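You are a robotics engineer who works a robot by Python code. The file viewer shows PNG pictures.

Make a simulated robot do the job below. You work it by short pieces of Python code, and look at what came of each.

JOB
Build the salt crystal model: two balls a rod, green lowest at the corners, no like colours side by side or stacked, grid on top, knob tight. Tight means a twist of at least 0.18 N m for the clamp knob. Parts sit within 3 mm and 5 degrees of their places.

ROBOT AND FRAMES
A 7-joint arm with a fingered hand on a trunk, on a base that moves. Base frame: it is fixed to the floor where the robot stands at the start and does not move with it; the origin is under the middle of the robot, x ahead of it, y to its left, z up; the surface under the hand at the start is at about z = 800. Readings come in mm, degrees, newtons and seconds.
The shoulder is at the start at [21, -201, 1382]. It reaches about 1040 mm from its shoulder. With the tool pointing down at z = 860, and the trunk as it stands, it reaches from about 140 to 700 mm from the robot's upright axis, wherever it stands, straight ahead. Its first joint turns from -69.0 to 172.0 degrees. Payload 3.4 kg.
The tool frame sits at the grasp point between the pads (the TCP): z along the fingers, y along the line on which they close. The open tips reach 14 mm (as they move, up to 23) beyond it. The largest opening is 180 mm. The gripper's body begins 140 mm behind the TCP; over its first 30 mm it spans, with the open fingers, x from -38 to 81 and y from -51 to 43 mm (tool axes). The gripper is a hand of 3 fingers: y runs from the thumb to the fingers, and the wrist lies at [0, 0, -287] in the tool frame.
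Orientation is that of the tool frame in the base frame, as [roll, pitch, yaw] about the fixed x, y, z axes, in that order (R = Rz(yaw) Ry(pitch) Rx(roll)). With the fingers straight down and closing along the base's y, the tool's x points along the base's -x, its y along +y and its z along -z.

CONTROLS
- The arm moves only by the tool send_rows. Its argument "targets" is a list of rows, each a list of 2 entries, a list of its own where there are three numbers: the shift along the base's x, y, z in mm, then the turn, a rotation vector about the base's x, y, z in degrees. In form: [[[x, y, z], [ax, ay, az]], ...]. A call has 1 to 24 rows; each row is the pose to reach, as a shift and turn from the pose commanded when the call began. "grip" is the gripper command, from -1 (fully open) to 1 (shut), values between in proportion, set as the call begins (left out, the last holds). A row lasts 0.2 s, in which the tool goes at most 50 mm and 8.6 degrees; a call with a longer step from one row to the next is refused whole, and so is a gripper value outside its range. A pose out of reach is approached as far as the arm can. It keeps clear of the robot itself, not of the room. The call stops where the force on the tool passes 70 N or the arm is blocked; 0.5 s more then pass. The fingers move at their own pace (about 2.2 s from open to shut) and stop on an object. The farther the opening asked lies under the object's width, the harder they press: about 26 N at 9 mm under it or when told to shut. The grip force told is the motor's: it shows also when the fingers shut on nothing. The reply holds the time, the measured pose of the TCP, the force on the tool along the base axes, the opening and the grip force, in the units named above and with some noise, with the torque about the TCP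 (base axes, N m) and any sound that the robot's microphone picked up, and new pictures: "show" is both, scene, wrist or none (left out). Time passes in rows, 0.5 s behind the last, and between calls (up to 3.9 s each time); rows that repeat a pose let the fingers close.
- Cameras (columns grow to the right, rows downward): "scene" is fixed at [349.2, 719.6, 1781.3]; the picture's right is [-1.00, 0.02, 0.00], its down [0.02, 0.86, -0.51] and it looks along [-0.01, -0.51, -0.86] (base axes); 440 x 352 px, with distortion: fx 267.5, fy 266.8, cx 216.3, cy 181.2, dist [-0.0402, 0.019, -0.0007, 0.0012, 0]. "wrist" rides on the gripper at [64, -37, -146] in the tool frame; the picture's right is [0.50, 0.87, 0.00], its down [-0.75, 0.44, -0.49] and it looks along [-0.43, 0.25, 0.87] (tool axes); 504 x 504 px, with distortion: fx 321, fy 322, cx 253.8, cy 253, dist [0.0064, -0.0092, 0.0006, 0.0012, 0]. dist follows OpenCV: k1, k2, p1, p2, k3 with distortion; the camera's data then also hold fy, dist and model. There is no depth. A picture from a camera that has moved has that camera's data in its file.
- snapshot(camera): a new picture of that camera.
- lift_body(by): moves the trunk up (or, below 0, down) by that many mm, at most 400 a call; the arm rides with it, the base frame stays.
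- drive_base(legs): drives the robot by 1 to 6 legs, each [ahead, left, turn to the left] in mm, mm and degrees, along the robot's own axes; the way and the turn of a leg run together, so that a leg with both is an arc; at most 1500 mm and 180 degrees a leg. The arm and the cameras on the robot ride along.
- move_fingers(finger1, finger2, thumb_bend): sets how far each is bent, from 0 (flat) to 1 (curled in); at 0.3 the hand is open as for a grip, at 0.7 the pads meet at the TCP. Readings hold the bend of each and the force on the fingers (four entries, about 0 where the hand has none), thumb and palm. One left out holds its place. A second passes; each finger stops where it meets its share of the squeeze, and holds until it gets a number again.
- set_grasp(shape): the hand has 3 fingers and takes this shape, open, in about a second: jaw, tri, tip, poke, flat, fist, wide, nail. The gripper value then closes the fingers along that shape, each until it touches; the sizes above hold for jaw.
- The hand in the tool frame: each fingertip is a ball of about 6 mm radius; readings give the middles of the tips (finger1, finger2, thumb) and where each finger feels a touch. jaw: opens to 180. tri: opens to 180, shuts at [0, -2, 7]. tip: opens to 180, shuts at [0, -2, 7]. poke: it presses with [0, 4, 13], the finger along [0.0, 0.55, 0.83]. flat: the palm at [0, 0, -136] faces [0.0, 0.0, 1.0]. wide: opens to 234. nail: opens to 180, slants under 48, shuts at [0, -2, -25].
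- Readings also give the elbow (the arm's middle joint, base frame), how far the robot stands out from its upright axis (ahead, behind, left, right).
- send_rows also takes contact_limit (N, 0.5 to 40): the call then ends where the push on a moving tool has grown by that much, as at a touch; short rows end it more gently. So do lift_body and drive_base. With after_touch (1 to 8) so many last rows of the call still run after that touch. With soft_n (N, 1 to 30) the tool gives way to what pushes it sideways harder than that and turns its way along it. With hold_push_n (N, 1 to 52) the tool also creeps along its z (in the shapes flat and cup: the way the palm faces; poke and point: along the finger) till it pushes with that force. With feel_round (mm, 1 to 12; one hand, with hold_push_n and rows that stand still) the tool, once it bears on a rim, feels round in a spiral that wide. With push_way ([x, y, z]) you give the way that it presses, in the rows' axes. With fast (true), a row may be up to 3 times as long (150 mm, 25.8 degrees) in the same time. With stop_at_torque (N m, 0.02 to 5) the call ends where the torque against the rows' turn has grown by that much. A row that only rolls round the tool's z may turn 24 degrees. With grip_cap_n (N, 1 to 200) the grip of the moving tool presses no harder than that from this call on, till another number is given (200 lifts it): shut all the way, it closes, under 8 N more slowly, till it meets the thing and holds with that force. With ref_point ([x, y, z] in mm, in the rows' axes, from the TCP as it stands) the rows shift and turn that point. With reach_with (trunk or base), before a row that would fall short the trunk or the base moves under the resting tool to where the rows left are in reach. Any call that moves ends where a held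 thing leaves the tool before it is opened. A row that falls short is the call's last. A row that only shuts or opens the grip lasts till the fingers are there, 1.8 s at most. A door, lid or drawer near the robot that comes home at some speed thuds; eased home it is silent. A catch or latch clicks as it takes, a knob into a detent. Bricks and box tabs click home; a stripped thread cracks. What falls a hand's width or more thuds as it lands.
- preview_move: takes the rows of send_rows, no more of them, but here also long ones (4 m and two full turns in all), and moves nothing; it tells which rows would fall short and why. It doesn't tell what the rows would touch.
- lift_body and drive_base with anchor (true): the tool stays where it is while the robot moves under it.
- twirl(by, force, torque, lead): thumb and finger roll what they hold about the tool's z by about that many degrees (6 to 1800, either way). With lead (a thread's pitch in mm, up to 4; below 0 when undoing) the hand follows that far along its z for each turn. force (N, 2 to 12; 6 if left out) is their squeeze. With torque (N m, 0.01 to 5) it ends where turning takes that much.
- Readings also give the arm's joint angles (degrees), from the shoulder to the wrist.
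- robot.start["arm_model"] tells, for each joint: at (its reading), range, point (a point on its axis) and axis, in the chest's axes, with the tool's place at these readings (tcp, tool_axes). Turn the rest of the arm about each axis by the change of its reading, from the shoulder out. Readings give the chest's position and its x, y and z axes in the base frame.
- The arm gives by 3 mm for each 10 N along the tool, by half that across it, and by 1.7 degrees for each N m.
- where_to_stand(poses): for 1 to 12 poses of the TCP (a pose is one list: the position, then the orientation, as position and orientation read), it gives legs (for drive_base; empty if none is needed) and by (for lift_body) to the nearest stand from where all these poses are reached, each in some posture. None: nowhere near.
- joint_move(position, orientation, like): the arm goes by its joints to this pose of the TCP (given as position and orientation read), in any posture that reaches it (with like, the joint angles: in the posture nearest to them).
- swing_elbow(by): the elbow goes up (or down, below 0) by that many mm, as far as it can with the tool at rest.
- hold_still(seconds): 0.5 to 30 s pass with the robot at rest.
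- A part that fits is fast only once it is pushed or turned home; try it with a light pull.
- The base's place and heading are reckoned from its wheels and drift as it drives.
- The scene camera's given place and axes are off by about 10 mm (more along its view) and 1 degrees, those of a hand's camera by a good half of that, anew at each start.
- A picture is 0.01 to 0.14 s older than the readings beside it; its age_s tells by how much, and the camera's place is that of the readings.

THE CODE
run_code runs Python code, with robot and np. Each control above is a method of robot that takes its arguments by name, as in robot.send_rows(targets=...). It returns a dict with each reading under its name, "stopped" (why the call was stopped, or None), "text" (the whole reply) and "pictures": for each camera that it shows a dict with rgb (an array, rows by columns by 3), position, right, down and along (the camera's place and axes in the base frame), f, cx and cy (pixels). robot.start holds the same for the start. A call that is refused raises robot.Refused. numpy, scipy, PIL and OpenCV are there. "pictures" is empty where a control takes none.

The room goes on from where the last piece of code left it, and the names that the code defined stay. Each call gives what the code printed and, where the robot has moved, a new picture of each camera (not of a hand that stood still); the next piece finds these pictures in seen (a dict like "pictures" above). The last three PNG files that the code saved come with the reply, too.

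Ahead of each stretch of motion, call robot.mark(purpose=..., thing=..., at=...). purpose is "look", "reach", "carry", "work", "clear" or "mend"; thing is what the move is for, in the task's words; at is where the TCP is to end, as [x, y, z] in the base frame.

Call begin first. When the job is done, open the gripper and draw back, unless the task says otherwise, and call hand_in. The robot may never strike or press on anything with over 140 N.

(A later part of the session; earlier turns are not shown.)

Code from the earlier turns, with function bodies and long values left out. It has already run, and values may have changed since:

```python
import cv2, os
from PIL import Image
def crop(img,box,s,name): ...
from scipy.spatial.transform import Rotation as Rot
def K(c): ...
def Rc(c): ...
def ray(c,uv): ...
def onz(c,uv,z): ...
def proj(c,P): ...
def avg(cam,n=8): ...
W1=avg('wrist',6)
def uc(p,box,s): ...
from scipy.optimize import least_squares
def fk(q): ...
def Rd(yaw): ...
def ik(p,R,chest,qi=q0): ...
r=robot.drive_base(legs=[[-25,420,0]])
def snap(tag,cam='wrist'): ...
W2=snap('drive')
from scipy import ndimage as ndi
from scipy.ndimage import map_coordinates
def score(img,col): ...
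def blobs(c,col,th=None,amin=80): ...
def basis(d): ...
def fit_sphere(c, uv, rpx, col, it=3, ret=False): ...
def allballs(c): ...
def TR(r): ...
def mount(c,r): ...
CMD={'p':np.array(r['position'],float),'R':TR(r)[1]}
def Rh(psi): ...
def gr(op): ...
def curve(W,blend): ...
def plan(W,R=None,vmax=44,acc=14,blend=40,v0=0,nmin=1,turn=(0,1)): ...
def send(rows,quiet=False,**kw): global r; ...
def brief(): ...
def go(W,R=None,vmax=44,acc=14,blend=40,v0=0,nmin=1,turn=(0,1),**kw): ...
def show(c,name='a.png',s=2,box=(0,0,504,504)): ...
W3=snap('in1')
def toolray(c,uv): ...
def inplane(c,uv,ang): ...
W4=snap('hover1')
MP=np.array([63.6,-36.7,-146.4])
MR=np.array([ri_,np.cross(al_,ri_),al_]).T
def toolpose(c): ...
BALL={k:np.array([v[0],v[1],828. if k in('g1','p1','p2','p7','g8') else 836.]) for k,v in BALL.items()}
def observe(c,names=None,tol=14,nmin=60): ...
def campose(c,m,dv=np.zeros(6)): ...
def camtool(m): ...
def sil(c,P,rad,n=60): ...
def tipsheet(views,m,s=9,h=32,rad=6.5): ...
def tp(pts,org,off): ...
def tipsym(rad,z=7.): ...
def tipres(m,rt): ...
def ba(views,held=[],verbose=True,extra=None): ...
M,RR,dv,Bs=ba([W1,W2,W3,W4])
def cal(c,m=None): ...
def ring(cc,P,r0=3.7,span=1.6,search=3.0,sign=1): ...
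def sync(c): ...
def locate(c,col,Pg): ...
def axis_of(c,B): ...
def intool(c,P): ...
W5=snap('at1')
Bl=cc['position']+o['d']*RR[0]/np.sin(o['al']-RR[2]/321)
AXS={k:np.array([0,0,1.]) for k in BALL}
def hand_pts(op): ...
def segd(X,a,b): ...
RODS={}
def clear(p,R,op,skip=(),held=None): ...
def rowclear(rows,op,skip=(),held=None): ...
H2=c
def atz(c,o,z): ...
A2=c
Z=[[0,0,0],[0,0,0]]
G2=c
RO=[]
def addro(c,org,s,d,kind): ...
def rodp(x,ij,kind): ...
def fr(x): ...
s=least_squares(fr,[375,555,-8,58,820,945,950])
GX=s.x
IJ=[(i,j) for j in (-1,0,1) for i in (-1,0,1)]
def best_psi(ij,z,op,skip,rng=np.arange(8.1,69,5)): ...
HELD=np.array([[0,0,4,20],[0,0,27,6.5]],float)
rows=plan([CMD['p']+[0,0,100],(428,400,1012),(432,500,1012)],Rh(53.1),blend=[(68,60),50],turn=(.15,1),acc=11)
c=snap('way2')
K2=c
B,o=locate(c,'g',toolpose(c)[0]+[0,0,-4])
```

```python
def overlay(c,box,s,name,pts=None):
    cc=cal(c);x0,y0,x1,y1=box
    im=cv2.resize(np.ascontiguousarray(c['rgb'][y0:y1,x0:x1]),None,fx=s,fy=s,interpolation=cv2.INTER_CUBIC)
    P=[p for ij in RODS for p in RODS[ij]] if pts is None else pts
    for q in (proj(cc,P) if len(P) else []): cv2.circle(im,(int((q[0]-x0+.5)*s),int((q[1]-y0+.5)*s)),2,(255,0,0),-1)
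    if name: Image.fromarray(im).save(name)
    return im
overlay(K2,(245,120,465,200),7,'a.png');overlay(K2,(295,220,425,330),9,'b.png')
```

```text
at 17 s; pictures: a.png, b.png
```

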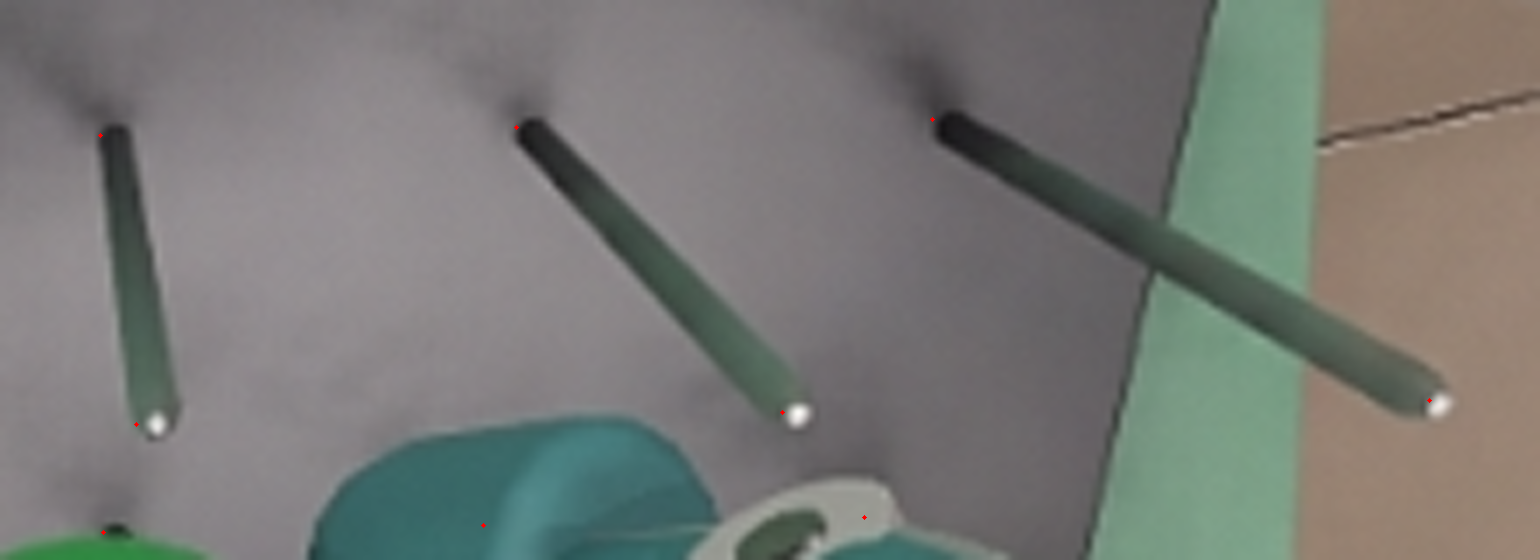

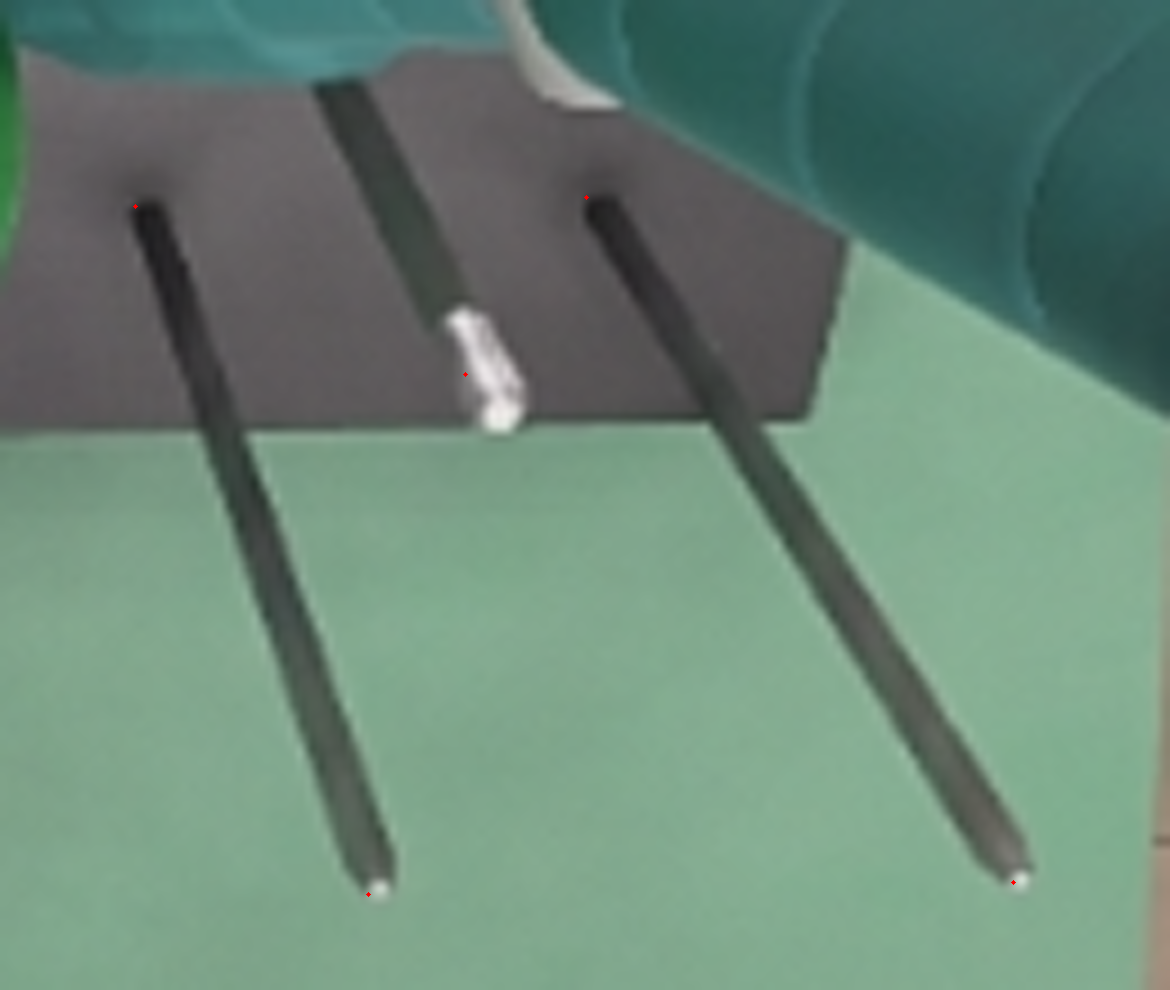

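```python
addro(K2,(245,120),7,{(1,-1):(115,137),(0,-1):(531,131),(-1,-1):(950,125),(1,0):(116,536)},0)
addro(K2,(245,120),7,{(1,-1):(156,424),(0,-1):(797,414),(-1,-1):(1438,404)},1)
addro(K2,(295,220),9,{(0,1):(148,214),(-1,1):(601,209)},0)
addro(K2,(295,220),9,{(0,1):(379,888),(-1,1):(1019,880),(0,0):(499,413)},1)
RO=[x for x in RO if not(x[0] is W3 and x[2]==1)]
addro(W3,(320,260),5,{(1,-1):(449,863),(1,0):(527,1011),(1,1):(592,1137)},1)
def ba2(views,verbose=True):
    names=sorted({k for c in views for k in c.get('obs',{})});nv=len(views)
    ro=[[(ij,k,(ray(c,[uv])@Rc(c))[0]) for cc_,ij,k,uv in RO if cc_ is c] for c in views]
    TP=[toolpose(c) for c in views]
    def un(x): return x[:6],x[6:10],x[10:17],x[17:17+6*nv].reshape(nv,6),x[17+6*nv:].reshape(-1,3)
    def f(x):
        m,Rr,gx,dv,B=un(x);res=[m[:3]/4,m[3:]/.6,[Rr[2]/.3,(Rr[3]-6.4)/.4],tipres(m,Rr[3])/.5]
        Rm=Rot.from_rotvec(np.radians(m[3:6])).as_matrix()@MR;DR=Rot.from_rotvec(np.radians(dv[:,3:])).as_matrix()
        for i,c in enumerate(views):
            res.append(dv[i]/(np.array([8,8,.5,.1,.1,.6]) if c is W1 else np.array([.4,.4,.4,.1,.1,.1])))
            Rt=DR[i]@TP[i][1];p=TP[i][0]+dv[i,:3]+Rt@(MP+m[:3]);R=Rt@Rm
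            for k,o in c.get('obs',{}).items():
                q=R.T@(B[names.index(k)]-p);D=np.linalg.norm(q);w=min(1,o['n']/110)**2
                res.append((q/D-o['dc'])*321/.2*w);res.append([((np.arcsin(Rr[0 if k[0]=='g' else 1]/D)-o['al'])*321+Rr[2])/.1*w])
            for ij,k,dc in ro[i]:
                q=R.T@(rodp(gx,ij,k)-p);res.append((q/np.linalg.norm(q)-dc)*321/(.5 if k==0 else .25))
        return np.concatenate(res)
    x0=np.r_[M,RR,GX,np.zeros(6*nv),np.concatenate([BALL0[k] for k in names])]
    s=least_squares(f,x0,loss='soft_l1',f_scale=2,max_nfev=30);m,Rr,gx,dv,B=un(s.x)
    C=np.linalg.inv(s.jac.T@s.jac);sd=np.sqrt(np.diag(C))
    if verbose:
        print('mount',m,'sd',sd[:6],'R',Rr,'cost',s.cost,len(s.fun));print('GX',gx,sd[10:17]);print(dv)
    return m,Rr,gx,dv,dict(zip(names,B))
BALL0=dict(Bs);BALL0['g1b']=Bl
observe(W5)
for c in (W5,H2,A2):
    if 'g1' in c['obs']: c['obs']['g1b']=c['obs'].pop('g1')
    print(list(c['obs']))
VIEWS=[W1,W2,W3,W4,W5,H2,A2,K2]
M,RR,GX,dv,Bs=ba2(VIEWS)
for k in Bs: print(k,Bs[k])
```

```text
['p1', 'p2', 'g1b']
['g3', 'g2', 'p4', 'p6', 'p2', 'g1b']
['g3', 'g2', 'p4', 'p2', 'g1b']
mount [-0.05 -4.8  -0.49 -0.71 -0.13  0.29] sd [0.38 0.31 0.61 0.07 0.08 0.09] R [19.78 13.   -0.27  6.15] cost 21.869681171783917 380
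GX [372.   556.51  -6.88  60.04 821.58 952.7  963.94] [0.52 0.73 0.13 0.18 0.93 0.81 0.86]
[[ 3.47  3.06  0.15  0.05 -0.02  0.04]
 [ 0.01  0.12  0.02  0.02  0.   -0.01]
 [-0.01 -0.14 -0.81 -0.1   0.03 -0.03]
 [-0.76  0.44  0.58  0.07  0.02 -0.04]
 [-0.44 -0.19 -0.21 -0.05 -0.    0.09]
 [ 0.41 -0.09  0.43  0.06 -0.03  0.03]
 [ 0.14 -0.06 -0.11 -0.01  0.03 -0.01]
 [ 0.51 -0.03 -0.08  0.   -0.08  0.02]]
g1 [396.33 290.72 829.41]
g1b [383.7  348.81 819.2 ]
g2 [420.5  178.84 837.2 ]
g3 [426.14 112.69 837.3 ]
g4 [431.94  46.72 836.4 ]
g5 [341.69  38.95 837.08]
g6 [443.16 -85.41 837.47]
g7 [533.22 -77.83 837.47]
g8 [590.03 -21.68 837.2 ]
p1 [311.87 278.57 828.45]
p2 [532.82 336.12 829.14]
p3 [340.98 187.13 836.84]
p4 [345.28 137.07 837.08]
p5 [479.6  136.42 837.63]
p6 [541.54  86.23 837.31]
p7 [649.95 203.9  829.45]
p8 [398.59  -1.59 837.83]
p9 [347.65 -26.87 840.52]
at 17 s; pictures: none, as the robot has not moved
```

```python
for k in Bs:
    if k not in('g1','g1b','g2'): BALL[k]=Bs[k].copy()
BALL['g1']=Bs['g1b'].copy();BALL.pop('g2',None);BALL0.update(Bs)
def setrods():
    for ij in IJ: RODS[ij]=(rodp(GX,ij,0),rodp(GX,ij,1))
setrods();HL=28.4
def find_tips(c,win=5):
    cc=cal(c);g=c['rgb'].astype(float).min(2);out={}
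    gs=ndi.gaussian_filter(g,.8)
    for ij in IJ:
        if ij==(0,0): continue
        u=proj(cc,RODS[ij][1])[0]
        if u.min()<10 or u.max()>493: continue
        x,y=u.round().astype(int);w=gs[y-win:y+win+1,x-win:x+win+1];j=np.unravel_index(w.argmax(),w.shape);y1,x1=y-win+j[0],x-win+j[1]
        yy,xx=np.mgrid[y1-5:y1+6,x1-5:x1+6];rr=np.hypot(yy-y1,xx-x1);pa=g[y1-5:y1+6,x1-5:x1+6]
        bg=np.percentile(pa[(rr>3.2)&(rr<5)],85);pk=gs[y1,x1]
        if pk-bg<25: continue
        wt=np.clip(pa-(bg+.3*(pk-bg)),0,None)*(rr<3.2)
        out[ij]=np.array([(wt*xx).sum(),(wt*yy).sum()])/wt.sum()
    return out
def rod_shift(c,verbose=True):
    # how far the rods appear displaced in this view (x,y,z) from the stored grid
    cc=cal(c);T=find_tips(c)
    if not T: return np.zeros(3),T,[]
    f=lambda x:np.r_[np.concatenate([(proj(cc,RODS[ij][1]+x)[0]-uv)/.4 for ij,uv in T.items()]),x/np.array([1.2,1.2,.6])]
    s=least_squares(f,np.zeros(3),loss='cauchy',f_scale=2);e=np.linalg.norm(s.fun[:-3].reshape(-1,2)*.4,axis=1)
    if verbose: print('rod shift',s.x,{ij:round(float(x),1) for ij,x in zip(T,e)})
    return s.x,T,e
def held(c,col,zt=4):
    p,R=toolpose(c);B,o=locate(c,col,p+R@[0,0,zt])
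    a,r0,e=axis_of(c,B)
    return B,a,o,r0,e
sync(K2)
ij=(1,1);top=RODS[ij][1]
go([np.r_[top[:2]+[-2,-25],1008],np.r_[top[:2],top[2]+9+HL+3]],Rh(53.1),acc=9,blend=20)
c=snap('over11');overlay(c,(0,0,504,504),2,'a.png');O2=c
sh,T,e=rod_shift(c)
B,a,o,r0,e=held(c,'g');print('ball',B,intool(c,B),'axis',a*100,o['n'],o['rms'],r0,e)
print('bottom - tip',B-a*HL-(top+sh))
```

```text
t 19.1 pos [440.5, 609.4, 993.4] cmd [438.79 608.93 993.1 ] ori [-179.8, -0.2, -126.9] F [0.3, 0.6, 0.6] op 35.3 ff 9.7 {'touch': [[17.0, 9.3, 6.0], [-16.9, 10.5, 6.1], [0.0, -19.1, 5.6]], "joints allow a turn about the tool's z of": [230.0, -120.0]}
rod shift [-0.27 -0.18  0.05] {(-1, 0): 0.2, (1, 0): 0.2, (-1, 1): 0.0}
ball [439.24 608.6  991.  ] [ 0.19 -0.79  2.22] axis [ 0.32  1.38 99.99] 98 0.20663708430148492 3.148049170607838 0.048048509936544415
bottom - tip [ 0.62 -0.53  9.85]
at 19 s; pictures: scene, wrist, a.png
```

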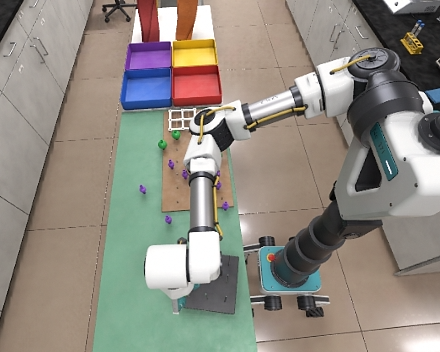

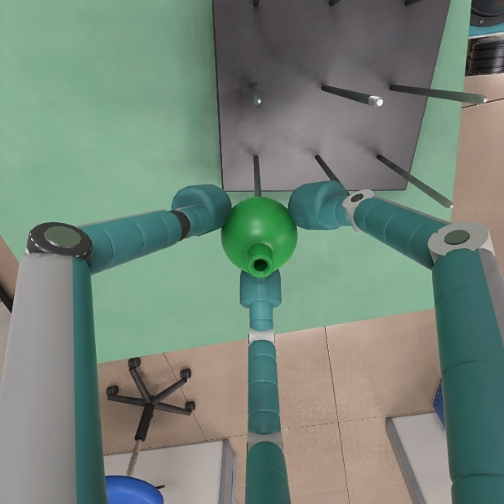

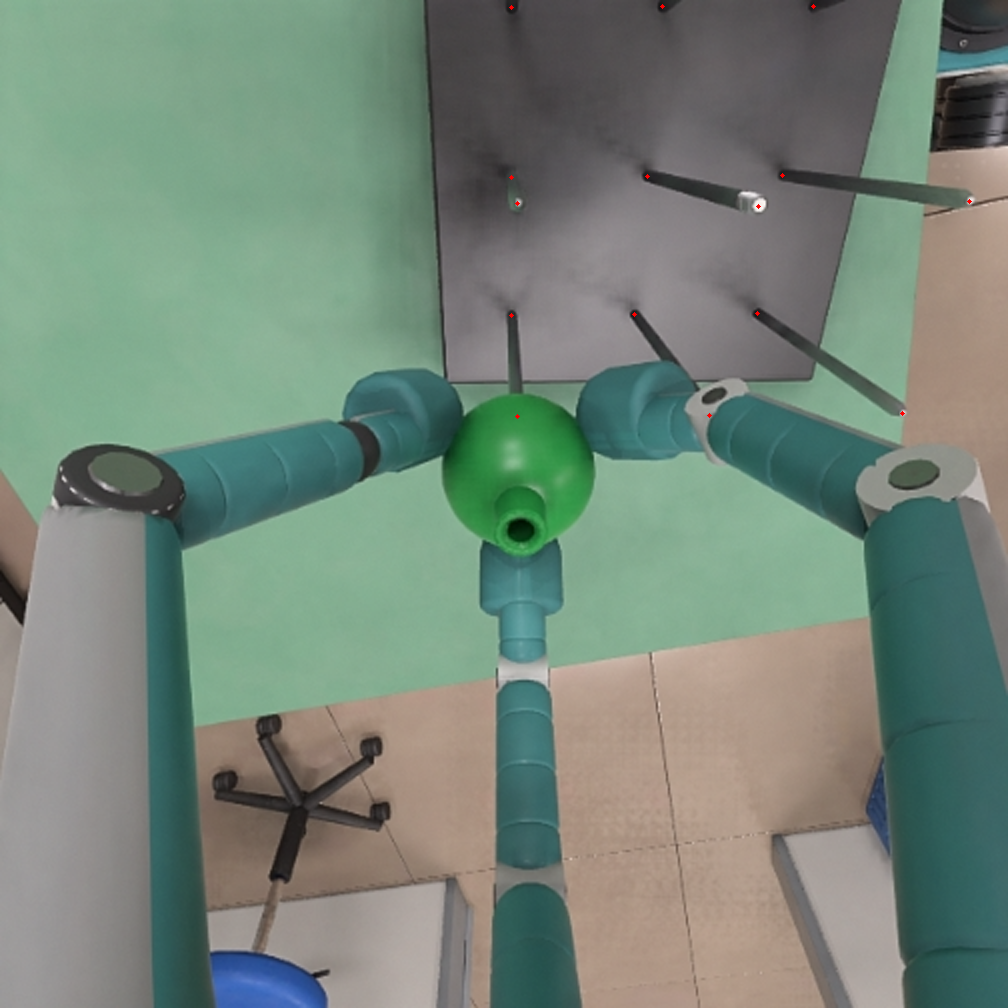

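```python
sync(c)
d=(top+sh)-(B-a*HL*.7);dz=B[2]-(GX[4]+HL)
p0=CMD['p'].copy();seat=np.r_[p0[:2]+d[:2],p0[2]-dz];print(seat)
rows=[[[d[0],d[1],-z],[0,0,0]] for z in (5,10,15,20,25,30)]
send(rows,contact_limit=4)
c=snap('thread');overlay(c,(130,100,390,360),4,'a.png')
B,a,o,r0,e=held(c,'g');print('ball',B,intool(c,B),'axis',a*100,o['n'],o['rms'],r0,e);sh,T,e=rod_shift(c);print(B-RODS[ij][1]-sh)
```

```text
[438.07 609.65 852.2 ]
t 20.7 pos [440.0, 610.1, 964.4] cmd [438.07 609.65 963.22] ori [-179.8, -0.2, -126.9] F [0.3, 0.1, -0.1] op 35.3 ff 9.9 {'touch': [[16.9, 8.7, 5.7], [-15.2, 10.4, 5.7], [0.0, -20.3, 5.7]], "joints allow a turn about the tool's z of": [240.0, -120.0]}
ball [439.78 607.36 962.18] [ 0.26 -0.84  2.11] axis [-0.02  1.69 99.99] 98 0.22877381113620404 3.130117301449693 0.047097660441654476
rod shift [ 0.41 -1.54 -0.03] {(1, 0): 0.1}
[ 0.58 -0.02  9.5 ]
at 21 s; pictures: scene, wrist, a.png
```

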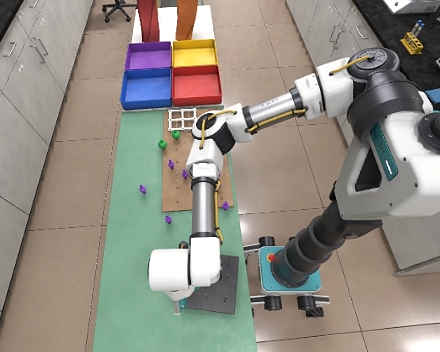

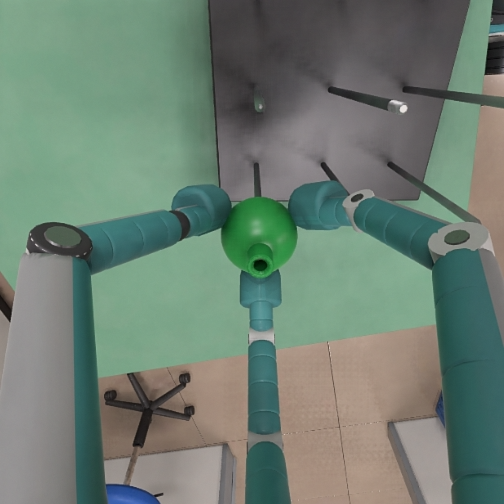

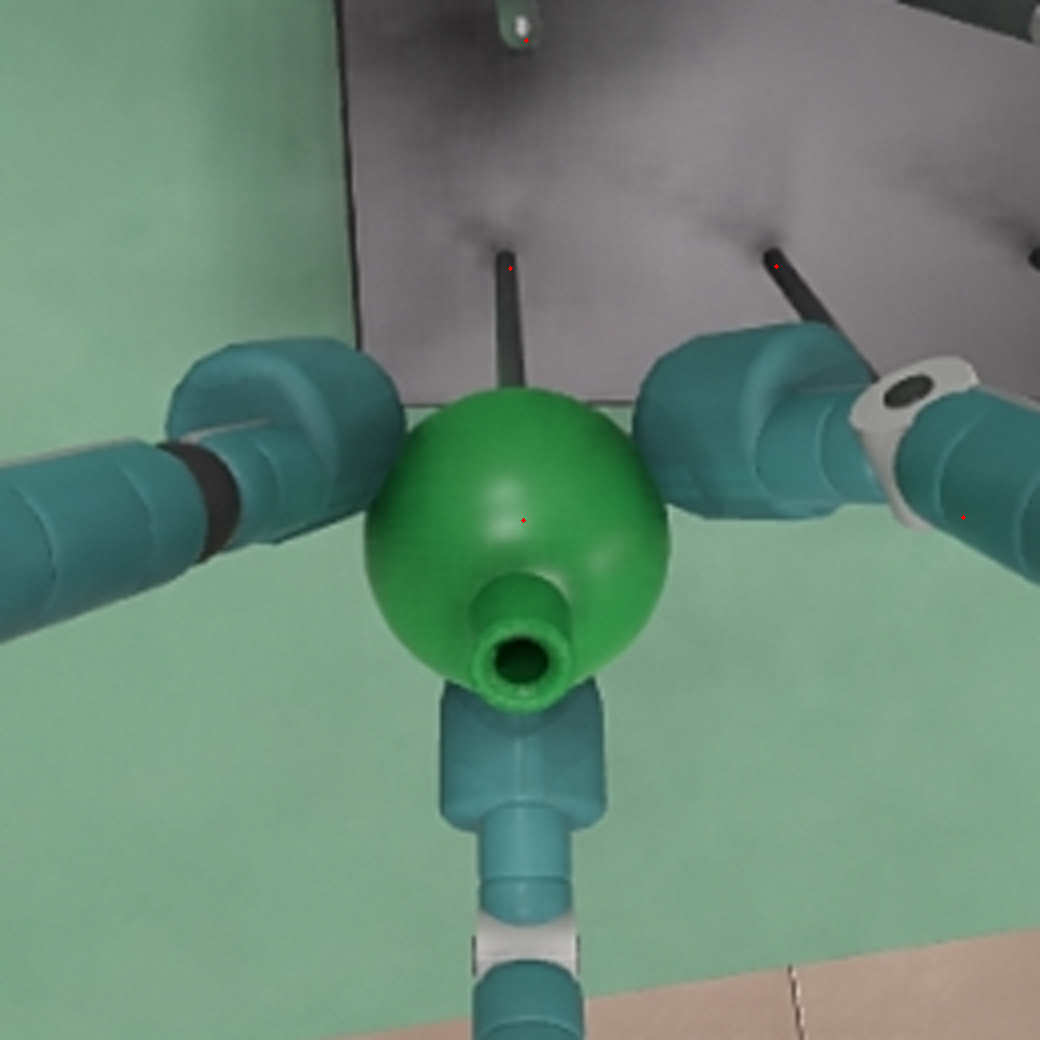

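```python
dz=(B[2]-sh[2])-(GX[4]+HL)-1.0
go([CMD['p']+[-.4,0,-dz]],acc=5,vmax=16)
c=snap('down');overlay(c,(0,0,504,504),2,'a.png')
B,a,o,r0,e=held(c,'g');print('ball',B,intool(c,B),'axis',a*100,o['n'],o['rms'],r0,e,B-RODS[ij][0])
```

```text
t 23.0 pos [439.7, 610.5, 854.3] cmd [437.67 609.65 852.  ] ori [-179.8, -0.1, -126.9] F [-0.8, -0.1, 2.3] op 34.5 ff 10.2 {'touch': [[16.6, 8.9, 6.6], [-16.3, 9.8, 5.8], [-0.3, -20.3, 6.2]], "joints allow a turn about the tool's z of": [260.0, -120.0]}
ball [440.81 608.9  852.37] [ 0.37 -0.91  2.03] axis [-0.06  3.57 99.94] 101 0.2518664116608743 4.216540040970828 0.10708976990520153 [ 2.02 -0.02 30.79]
at 23 s; pictures: scene, wrist, a.png
```

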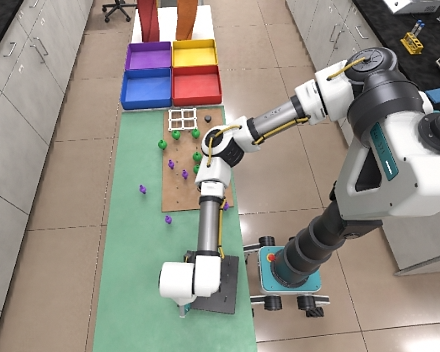

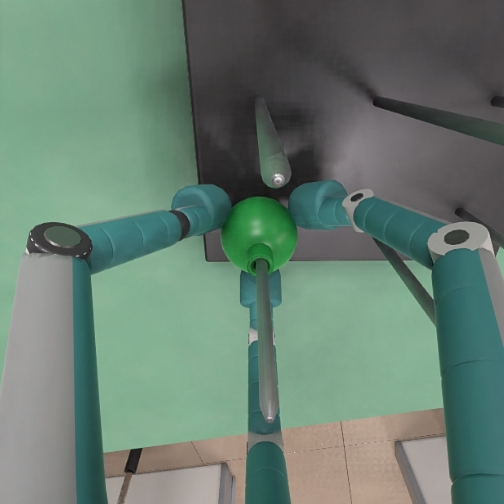

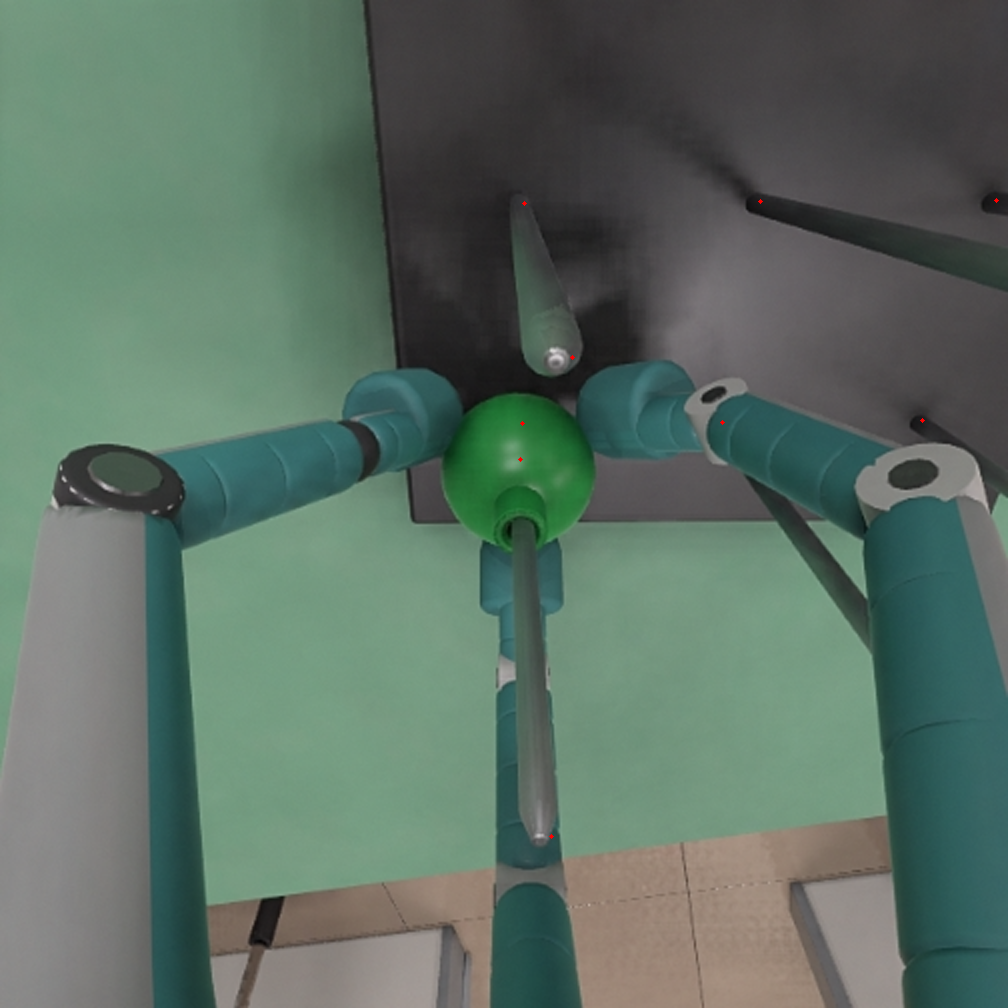

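```python
D2=c
def model_mask(cc,B,a,R_,box,s=4):
    x0,y0,x1,y1=box;im=np.zeros(((y1-y0)*s,(x1-x0)*s),np.uint8)
    u,v=basis(a);ph=np.linspace(0,2*np.pi,32,endpoint=False);C=6*(np.cos(ph)[:,None]*u+np.sin(ph)[:,None]*v)
    for P in (proj(cc,np.vstack([B+a*HL+C,B-a*HL+C])),sil(cc,B,R_)):
        q=((P-[x0,y0]+.5)*s-.5)*16;cv2.fillConvexPoly(im,cv2.convexHull(q.round().astype(np.int32)),255,cv2.LINE_AA,4)
    return cv2.resize(im,(x1-x0,y1-y0),interpolation=cv2.INTER_AREA)/255.
def azel(x): t,p=np.radians(x);return np.array([np.sin(t)*np.cos(p),np.sin(t)*np.sin(p),np.cos(t)])
from scipy.optimize import minimize
for c in (W5,H2,A2):
    cc=cal(c);B,o=locate(c,'g',BALL['g1']);u=o['uv'].round().astype(int);box=(u[0]-55,u[1]-55,u[0]+55,u[1]+55)
    sc=score(c['rgb'],'g')[box[1]:box[3],box[0]:box[2]];ob=np.clip((sc-.12)/.1,0,1)
    s=minimize(lambda x:((model_mask(cc,B,azel(x),RR[0],box)-ob)**2).sum(),[58,97],method='Nelder-Mead',options=dict(initial_simplex=[[58,97],[63,97],[58,102]]));print(B,s.x,s.fun)
BALL['L11']=None;BALL.pop('L11')
def place_rec(ij,layer,col):
    k=col+'L%d_%d%d'%(layer,ij[0]+1,ij[1]+1);BALL[k]=RODS[ij][0]+[0,0,HL*(1+2*layer)];AXS[k]=np.array([0,0,1.]);return k
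place_rec((1,1),0,'g')
def tilt(t,az): return Rot.from_rotvec(np.radians(t)*np.array([-np.sin(np.radians(az)),np.cos(np.radians(az)),0])).as_matrix()
for t in (22,26,30,34):
    R=tilt(t,97)@Rh(7);p=BALL['g1']-R@[0,0,5.5];X=hand_pts(60);print(t,p,clear(p,R,60,['g1']),'lowest',((X[:,:3]@R.T+p)[:,2]-X[:,3]).min(),ik(p,R,np.array(r['chest position']),np.array(r['joint angles'])))
    R=tilt(58-t,308)@Rh(38)
    for z in (850,920,992):
        p=np.r_[RODS[(1,-1)][0][:2],z]-R@[0,0,5];print('   ',z,clear(p,R,50,['g1']),'lowest',((X[:,:3]@R.T+p)[:,2]-X[:,3]).min().round(),ik(p,R,np.array(r['chest position']),np.array(r['joint angles']))[:2])
```

```text
[384.22 349.07 819.52] [ 54.58 104.25] 374.13527478404615
[383.36 348.26 819.03] [ 57.42 102.9 ] 148.77224234538986
[383.58 347.81 819.99] [ 57.27 103.21] 239.09765998374408
22 [383.45 350.86 824.3 ] (40.7, (0, -1)) lowest 803.5048456085354 (array([  68.81,   20.05, -115.33,  110.21,   59.43,  -90.39,    3.62]), np.float64(0.007376113541601478), array([ 339.6 ,  122.28, 1238.52]))
    850 (15.2, (1, -1)) lowest 817.0 (array([ 54.24,  25.85, -79.22,  89.01,  93.1 , -70.98, -74.1 ]), np.float64(0.0031429878715529863))
    920 (15.2, (1, -1)) lowest 887.0 (array([ 60.83,  29.13, -80.05,  96.7 ,  97.68, -72.35, -68.15]), np.float64(0.0031901405410552793))
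    992 (21.9, (1, -1)) lowest 959.0 (array([ 68.02,  31.41, -80.04, 102.16, 103.29, -74.05, -63.27]), np.float64(0.0033684366200406263))
26 [383.4  351.21 824.14] (27.5, (0, -1)) lowest 802.0536727480876 (array([  70.35,   16.26, -118.07,  107.99,   61.9 ,  -91.91,    5.6 ]), np.float64(0.007832735614357324), array([ 348.54,  146.42, 1244.36]))
    850 (16.4, (0, -1)) lowest 819.0 (array([ 55.62,  25.95, -81.65,  92.04,  89.21, -70.32, -69.48]), np.float64(0.0027224362175268892))
    920 (16.4, (0, -1)) lowest 889.0 (array([ 62.71,  28.95, -82.62,  99.34,  94.26, -71.8 , -63.96]), np.float64(0.0027438995730504306))
    992 (24.1, (1, -1)) lowest 961.0 (array([ 70.37,  31.01, -82.73, 104.48, 100.42, -73.5 , -59.56]), np.float64(0.0028743091948639225))
30 [383.36 351.54 823.96] (14.0, (0, -1)) lowest 800.6324508112144 (array([  71.37,   12.52, -120.42,  105.47,   64.38,  -93.52,    7.13]), np.float64(0.008529869499757446), array([ 354.7 ,  170.64, 1247.99]))
    850 (15.6, (0, -1)) lowest 822.0 (array([ 56.93,  25.77, -83.99,  94.72,  85.22, -70.19, -64.88]), np.float64(0.0024312633562032842))
    920 (15.6, (0, -1)) lowest 892.0 (array([ 64.52,  28.51, -85.11, 101.71,  90.8 , -71.69, -59.74]), np.float64(0.0024055446028003933))
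    992 (26.2, (1, -1)) lowest 964.0 (array([ 72.65,  30.34, -85.34, 106.58,  97.53, -73.3 , -55.8 ]), np.float64(0.0024860037398016406))
34 [383.32 351.87 823.76] (1.1, (0, -1)) lowest 799.2481038483318 (array([  71.84,    8.89, -122.42,  102.67,   66.75,  -95.31,    8.21]), np.float64(0.00953937648099639), array([ 358.11,  194.32, 1249.08]))
    850 (14.8, (0, -1)) lowest 824.0 (array([ 58.17,  25.32, -86.26,  97.04,  81.26, -70.54, -60.36]), np.float64(0.0022856218526589507))
    920 (14.8, (0, -1)) lowest 894.0 (array([ 66.25,  27.8 , -87.54, 103.81,  87.37, -71.98, -55.55]), np.float64(0.0022182145108471567))
    992 (28.2, (1, -1)) lowest 966.0 (array([ 74.84,  29.42, -87.88, 108.47,  94.67, -73.43, -52.02]), np.float64(0.002268109568226972))
at 23 s; pictures: none, as the robot has not moved
```

```python
AXS['g1']=azel([57.3,103.1]);BALL['g1']=np.array([383.6,348.6,819.6])
sync(D2)
robot.mark(purpose="clear",thing="green ball on its rod",at=list(CMD['p']+[0,0,130]))
send([Z],grip=gr(55))
c=snap('rel');B,o=locate(c,'g',BALL['gL0_22']);print(B,intool(c,B),o['n'],o['rms'])
Rp=tilt(27,103)@Rh(13);pg=BALL['g1']-Rp@[0,0,5.5];ap=azel([14,103]);pre=pg+ap*58
W=[np.r_[CMD['p'][:2],1005],(400,420,1005),pre+[0,0,45],pre]
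rows=plan(W,Rp,blend=[(38,60),(70,60),25],turn=(.3,.9),acc=11);print(len(rows),rowclear(rows,55,['gL0_22']))
print(np.array(rows).reshape(-1,6)+np.r_[CMD['p'],0,0,0])
print(robot.preview_move(targets=rows)['text'])
```

```text
t 24.2 pos [440.0, 608.5, 852.4] cmd [440.31 609.75 854.4 ] ori [-179.8, -0.1, -126.9] F [0.5, 0.0, 0.0] op 56.2 ff 0.0 {'mean force': [-0.13, 0.04, 1.21], "joints allow a turn about the tool's z of": [260.0, -120.0]}
[439.01 608.31 852.73] [ 0.35 -1.03  0.45] 110 0.1578018373768508
15 (16.1, (0, 0))
[[ 440.31  609.75  860.57    0.      0.      0.  ]
 [ 440.31  609.75  877.02    0.      0.      0.  ]
 [ 440.31  609.75  903.75    0.      0.      0.  ]
 [ 440.31  609.75  940.76    0.      0.      0.  ]
 [ 439.74  607.05  981.52    0.      0.      0.  ]
 [ 432.87  574.72 1003.     -2.54   -1.64   -4.33]
 [ 424.35  534.6  1005.     -5.96   -3.86  -10.19]
 [ 415.8   494.38 1005.     -9.39   -6.07  -16.05]
 [ 407.    454.38 1002.08  -12.82   -8.29  -21.9 ]
 [ 397.61  416.99  988.4   -16.24  -10.51  -27.76]
 [ 388.66  388.82  960.33  -19.67  -12.72  -33.62]
 [ 381.78  369.91  929.4   -22.75  -14.72  -38.89]
 [ 379.9   364.74  903.4   -23.03  -14.9   -39.36]
 [ 379.88  364.7   886.95  -23.03  -14.9   -39.36]
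 [ 379.88  364.7   880.78  -23.03  -14.9   -39.36]]
every row is in reach
fingertips at the last pose, as now bent (base frame): [[348.0, 369.0, 865.0], [404.0, 382.0, 865.0], [386.0, 332.0, 889.0]]
at 24 s; pictures: scene, wrist
```

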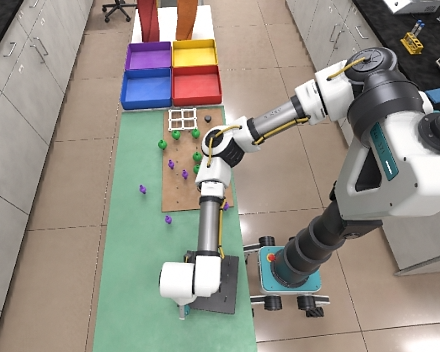

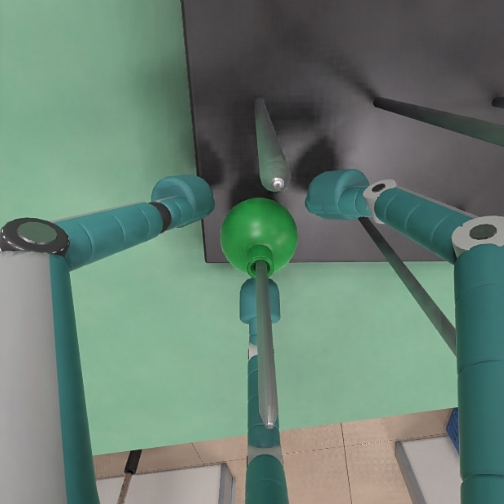

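```python
HLr=28.2;HL=30.;ZP=822.
BALL['gL0_22'][2]=ZP+HL
def place_rec(ij,layer,col):
    k=col+'L%d_%d%d'%(layer,ij[0]+1,ij[1]+1);BALL[k]=np.r_[RODS[ij][0][:2],ZP+HL*(1+2*layer)];AXS[k]=np.array([0,0,1.]);return k
def ring(cc,P,r0=3.3,span=1.4,search=3.0,sign=1,n=(0,0,1.)):
    g=cc['rgb'].astype(float).max(2);P=np.array(P,float).copy();e1,e2=basis(np.array(n,float))
    ph=np.linspace(0,2*np.pi,48,endpoint=False);U=np.cos(ph)[:,None]*e1+np.sin(ph)[:,None]*e2
    def smp(Q):
        p=proj(cc,Q.reshape(-1,3));return map_coordinates(g,[p[:,1],p[:,0]],order=1,mode='nearest').reshape(Q.shape[:-1])
    if search:
        o=np.array([x*e1+y*e2 for x in np.arange(-search,search+.1,.5) for y in np.arange(-search,search+.1,.5)])
        sc=(smp(P+o[:,None]+U*(r0+1.0))-smp(P+o[:,None]+U*(r0-1.2))).mean(1)*sign;P=P+o[sc.argmax()]
    for it in range(3):
        t=np.linspace(r0-span,r0+span,33);S=smp(P+U[:,None]*t[None,:,None]);D=ndi.gaussian_filter1d(S,2,axis=1,order=1,mode='nearest')*sign
        w=np.clip(D-0.5*D.max(1,keepdims=True),0,None);rr=(w*t).sum(1)/(w.sum(1)+1e-9)
        s=least_squares(lambda x:rr-x[2]-np.cos(ph)*x[0]-np.sin(ph)*x[1],[0,0,r0],loss='cauchy',f_scale=.15)
        P=P+s.x[0]*e1+s.x[1]*e2;r0=s.x[2]
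    return P,r0,float(np.median(np.abs(s.fun)))
def axis_of(c,B,a0=(0,0,1.)):
    cc=cal(c);a0=np.array(a0,float);P,r0,e=ring(cc,B+a0*HLr,r0=3.2,search=4,n=a0)
    d=P-cc['position'];d/=np.linalg.norm(d);v=cc['position']-B;b=v@d;t=-b-np.sqrt(max(b*b-v@v+HLr**2,0))
    return (cc['position']+t*d-B)/HLr,r0,e
robot.mark(purpose="mend",thing="the fallen green ball",at=list(pg))
send(rows,grip=gr(57))
c=snap('pre1');show(c,'a.png');P1=c
B,o=locate(c,'g',BALL['g1']);print(B,o['n'],o['rms'],atz(c,o,819.5))
```

```text
t 27.7 pos [379.0, 363.7, 880.6] cmd [379.88 364.7  880.78] ori [-153.1, -0.6, -166.8] F [0.0, 0.1, -1.2] op 58.0 ff 0.1 {"joints allow a turn about the tool's z of": [170.0, -180.0]}
[385.26 348.28 818.84] 91 0.17187076852735111 [385.03 348.38 819.5 ]
at 28 s; pictures: scene, wrist, a.png
```

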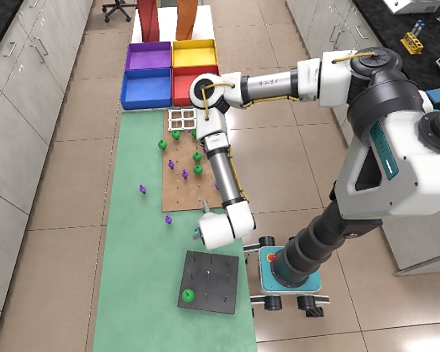

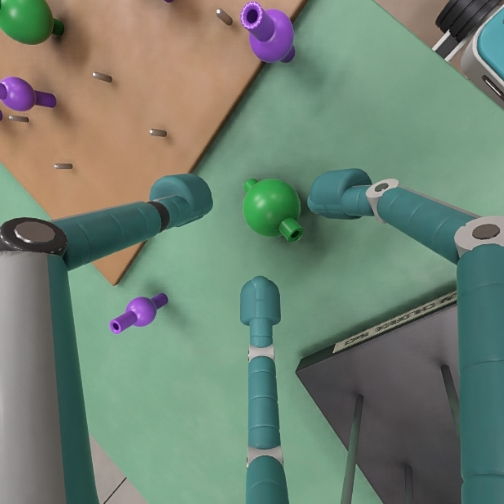

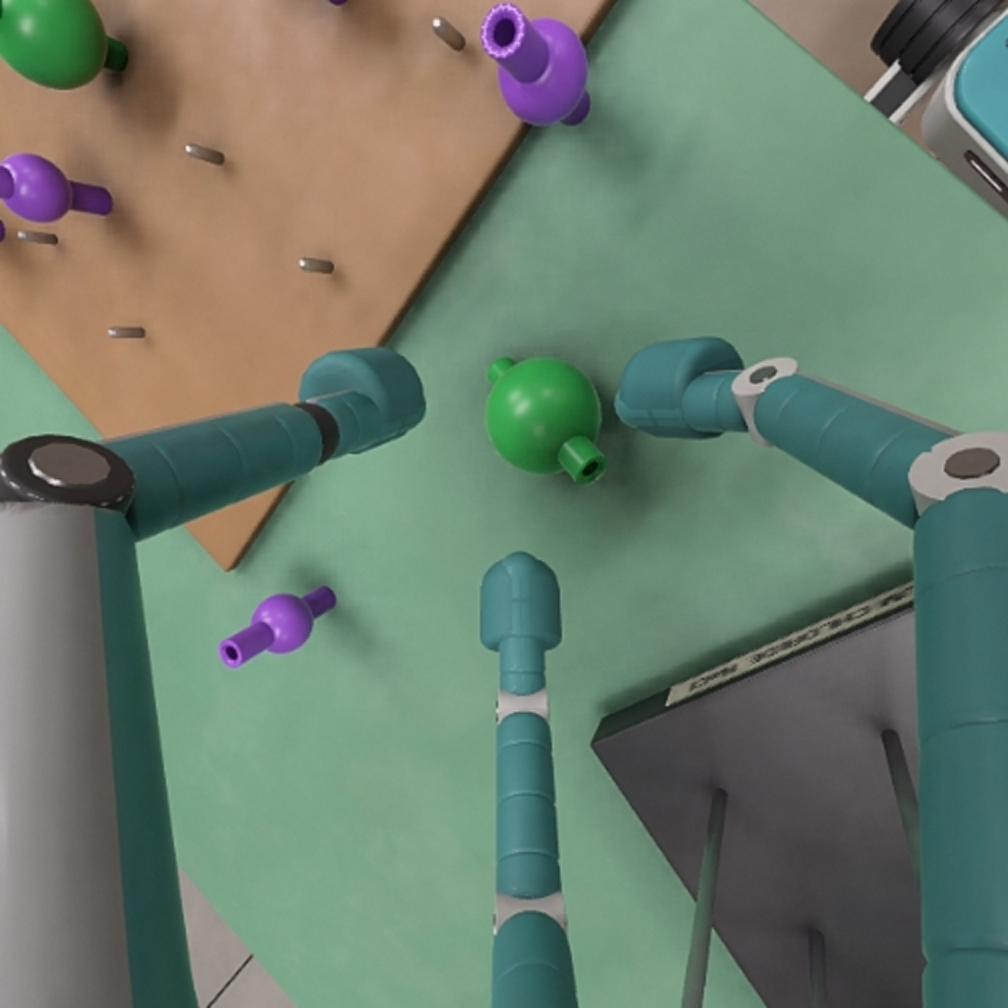

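```python
sync(c);B=atz(c,o,819.5);BALL['g1']=B;pg=B-Rp@[0,0,5.5]
rows=plan([pg+ap*28,pg],Rp,acc=5,vmax=14,blend=15);print(rowclear(rows,57))
send(rows)
c=snap('at1b');show(c,'a.png',4,(130,130,390,390))
B,o=locate(c,'g',B);print(B,o['n'],o['rms'],intool(c,B),toolpose(c)[0])
```

```text
(8.2, 'g1')
t 29.5 pos [383.4, 352.9, 823.8] cmd [384.46 350.81 824.4 ] ori [-152.9, 0.0, -167.0] F [0.8, 0.3, 0.1] op 58.0 ff 0.2 {"joints allow a turn about the tool's z of": [190.0, -180.0]}
[383.63 348.55 820.54] 100 0.2505957163168644 [ 0.47 -0.66  5.15] [383.44 351.52 824.83]
at 29 s; pictures: scene, wrist, a.png
```

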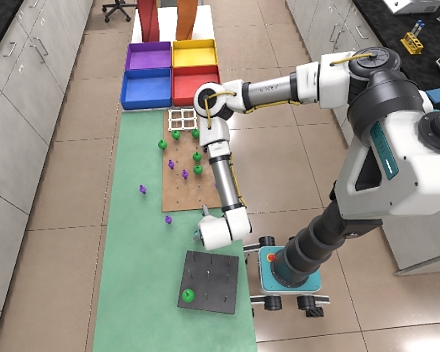

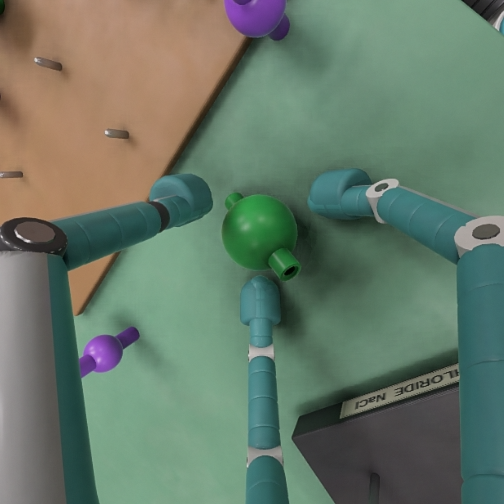

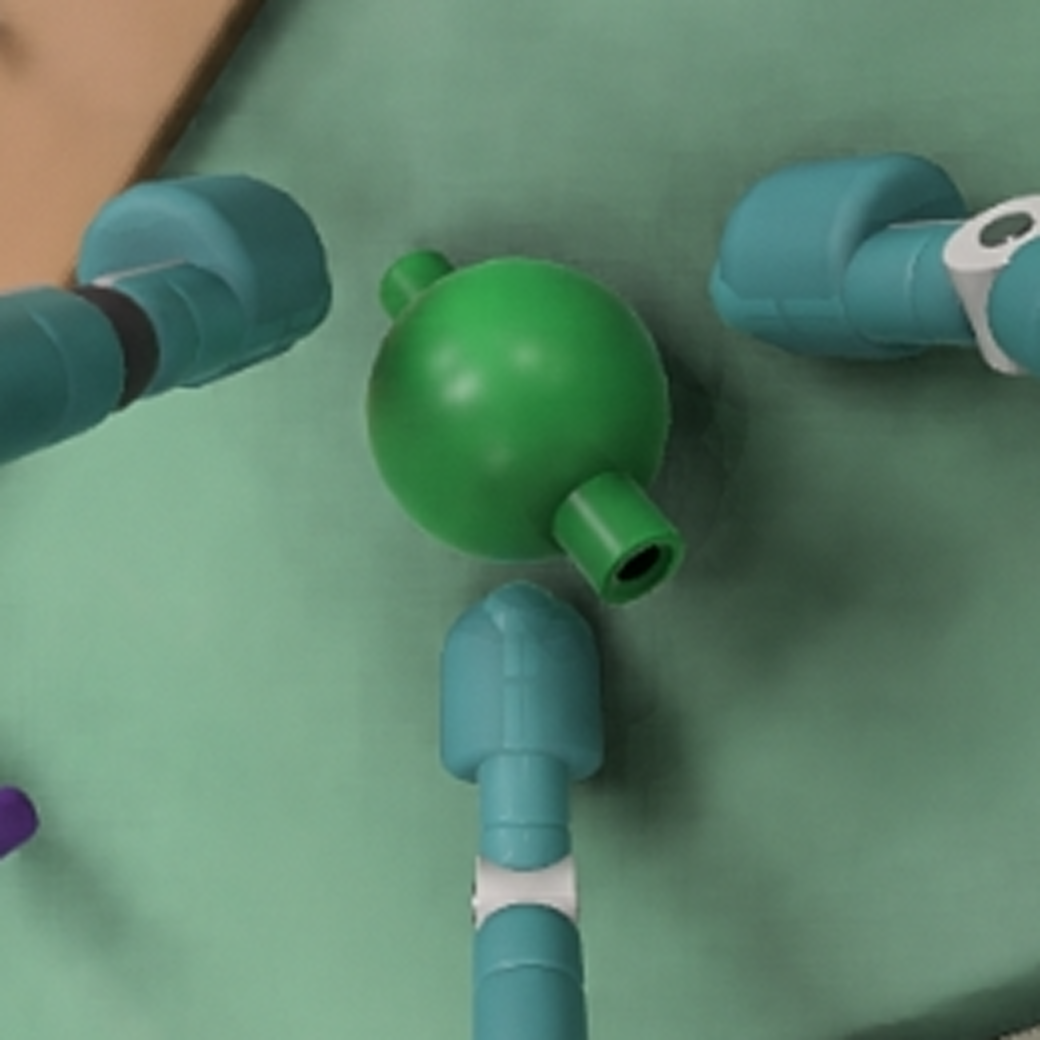

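```python
sync(c);A1=c
send([Z],grip=1,grip_cap_n=10)
c=snap('grip1');G1=c
def draw_ball(c,B,a,col,box=(190,160,330,300),s=7,name='a.png'):
    cc=cal(c);u,v=basis(a);ph=np.linspace(0,2*np.pi,32,endpoint=False);C=(np.cos(ph)[:,None]*u+np.sin(ph)[:,None]*v)
    P=np.vstack([B+a*HL+6*C,B+a*HLr+3.2*C,B-a*HL+6*C]);d=(B-cc['position']);D=np.linalg.norm(d);u,v=basis(d/D)
    P=np.vstack([P,B+RR[0 if col=='g' else 1]*1.007*(np.cos(ph)[:,None]*u+np.sin(ph)[:,None]*v)])
    return overlay(c,box,s,name,P)
def toazel(a): return np.array([np.degrees(np.arccos(a[2]/np.linalg.norm(a))),np.degrees(np.arctan2(a[1],a[0]))])
B,o=locate(c,'g',B);print(B,o['n'],o['rms'],intool(c,B))
a,r0,e=axis_of(c,B,AXS['g1']);print(toazel(a),r0,e)
draw_ball(c,B,a,'g');
```

```text
t 31.3 pos [383.3, 352.9, 823.8] cmd [383.44 351.52 824.83] ori [-152.9, 0.0, -167.0] F [-0.4, 0.2, -0.8] op 36.9 ff 7.8 {'mean force': [-0.08, -0.15, 0.05], 'touch': [[15.9, 8.9, 6.9], [-17.4, 10.8, 6.5], [-0.2, -19.9, 5.7]], "joints allow a turn about the tool's z of": [190.0, -180.0]}
[384.91 349.39 820.11] 88 0.2887433986002435 [-1.11 -0.07  5.23]
[64.72 98.63] 2.2297073295444565 0.19007287396407113
at 31 s; pictures: scene, wrist, a.png
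```

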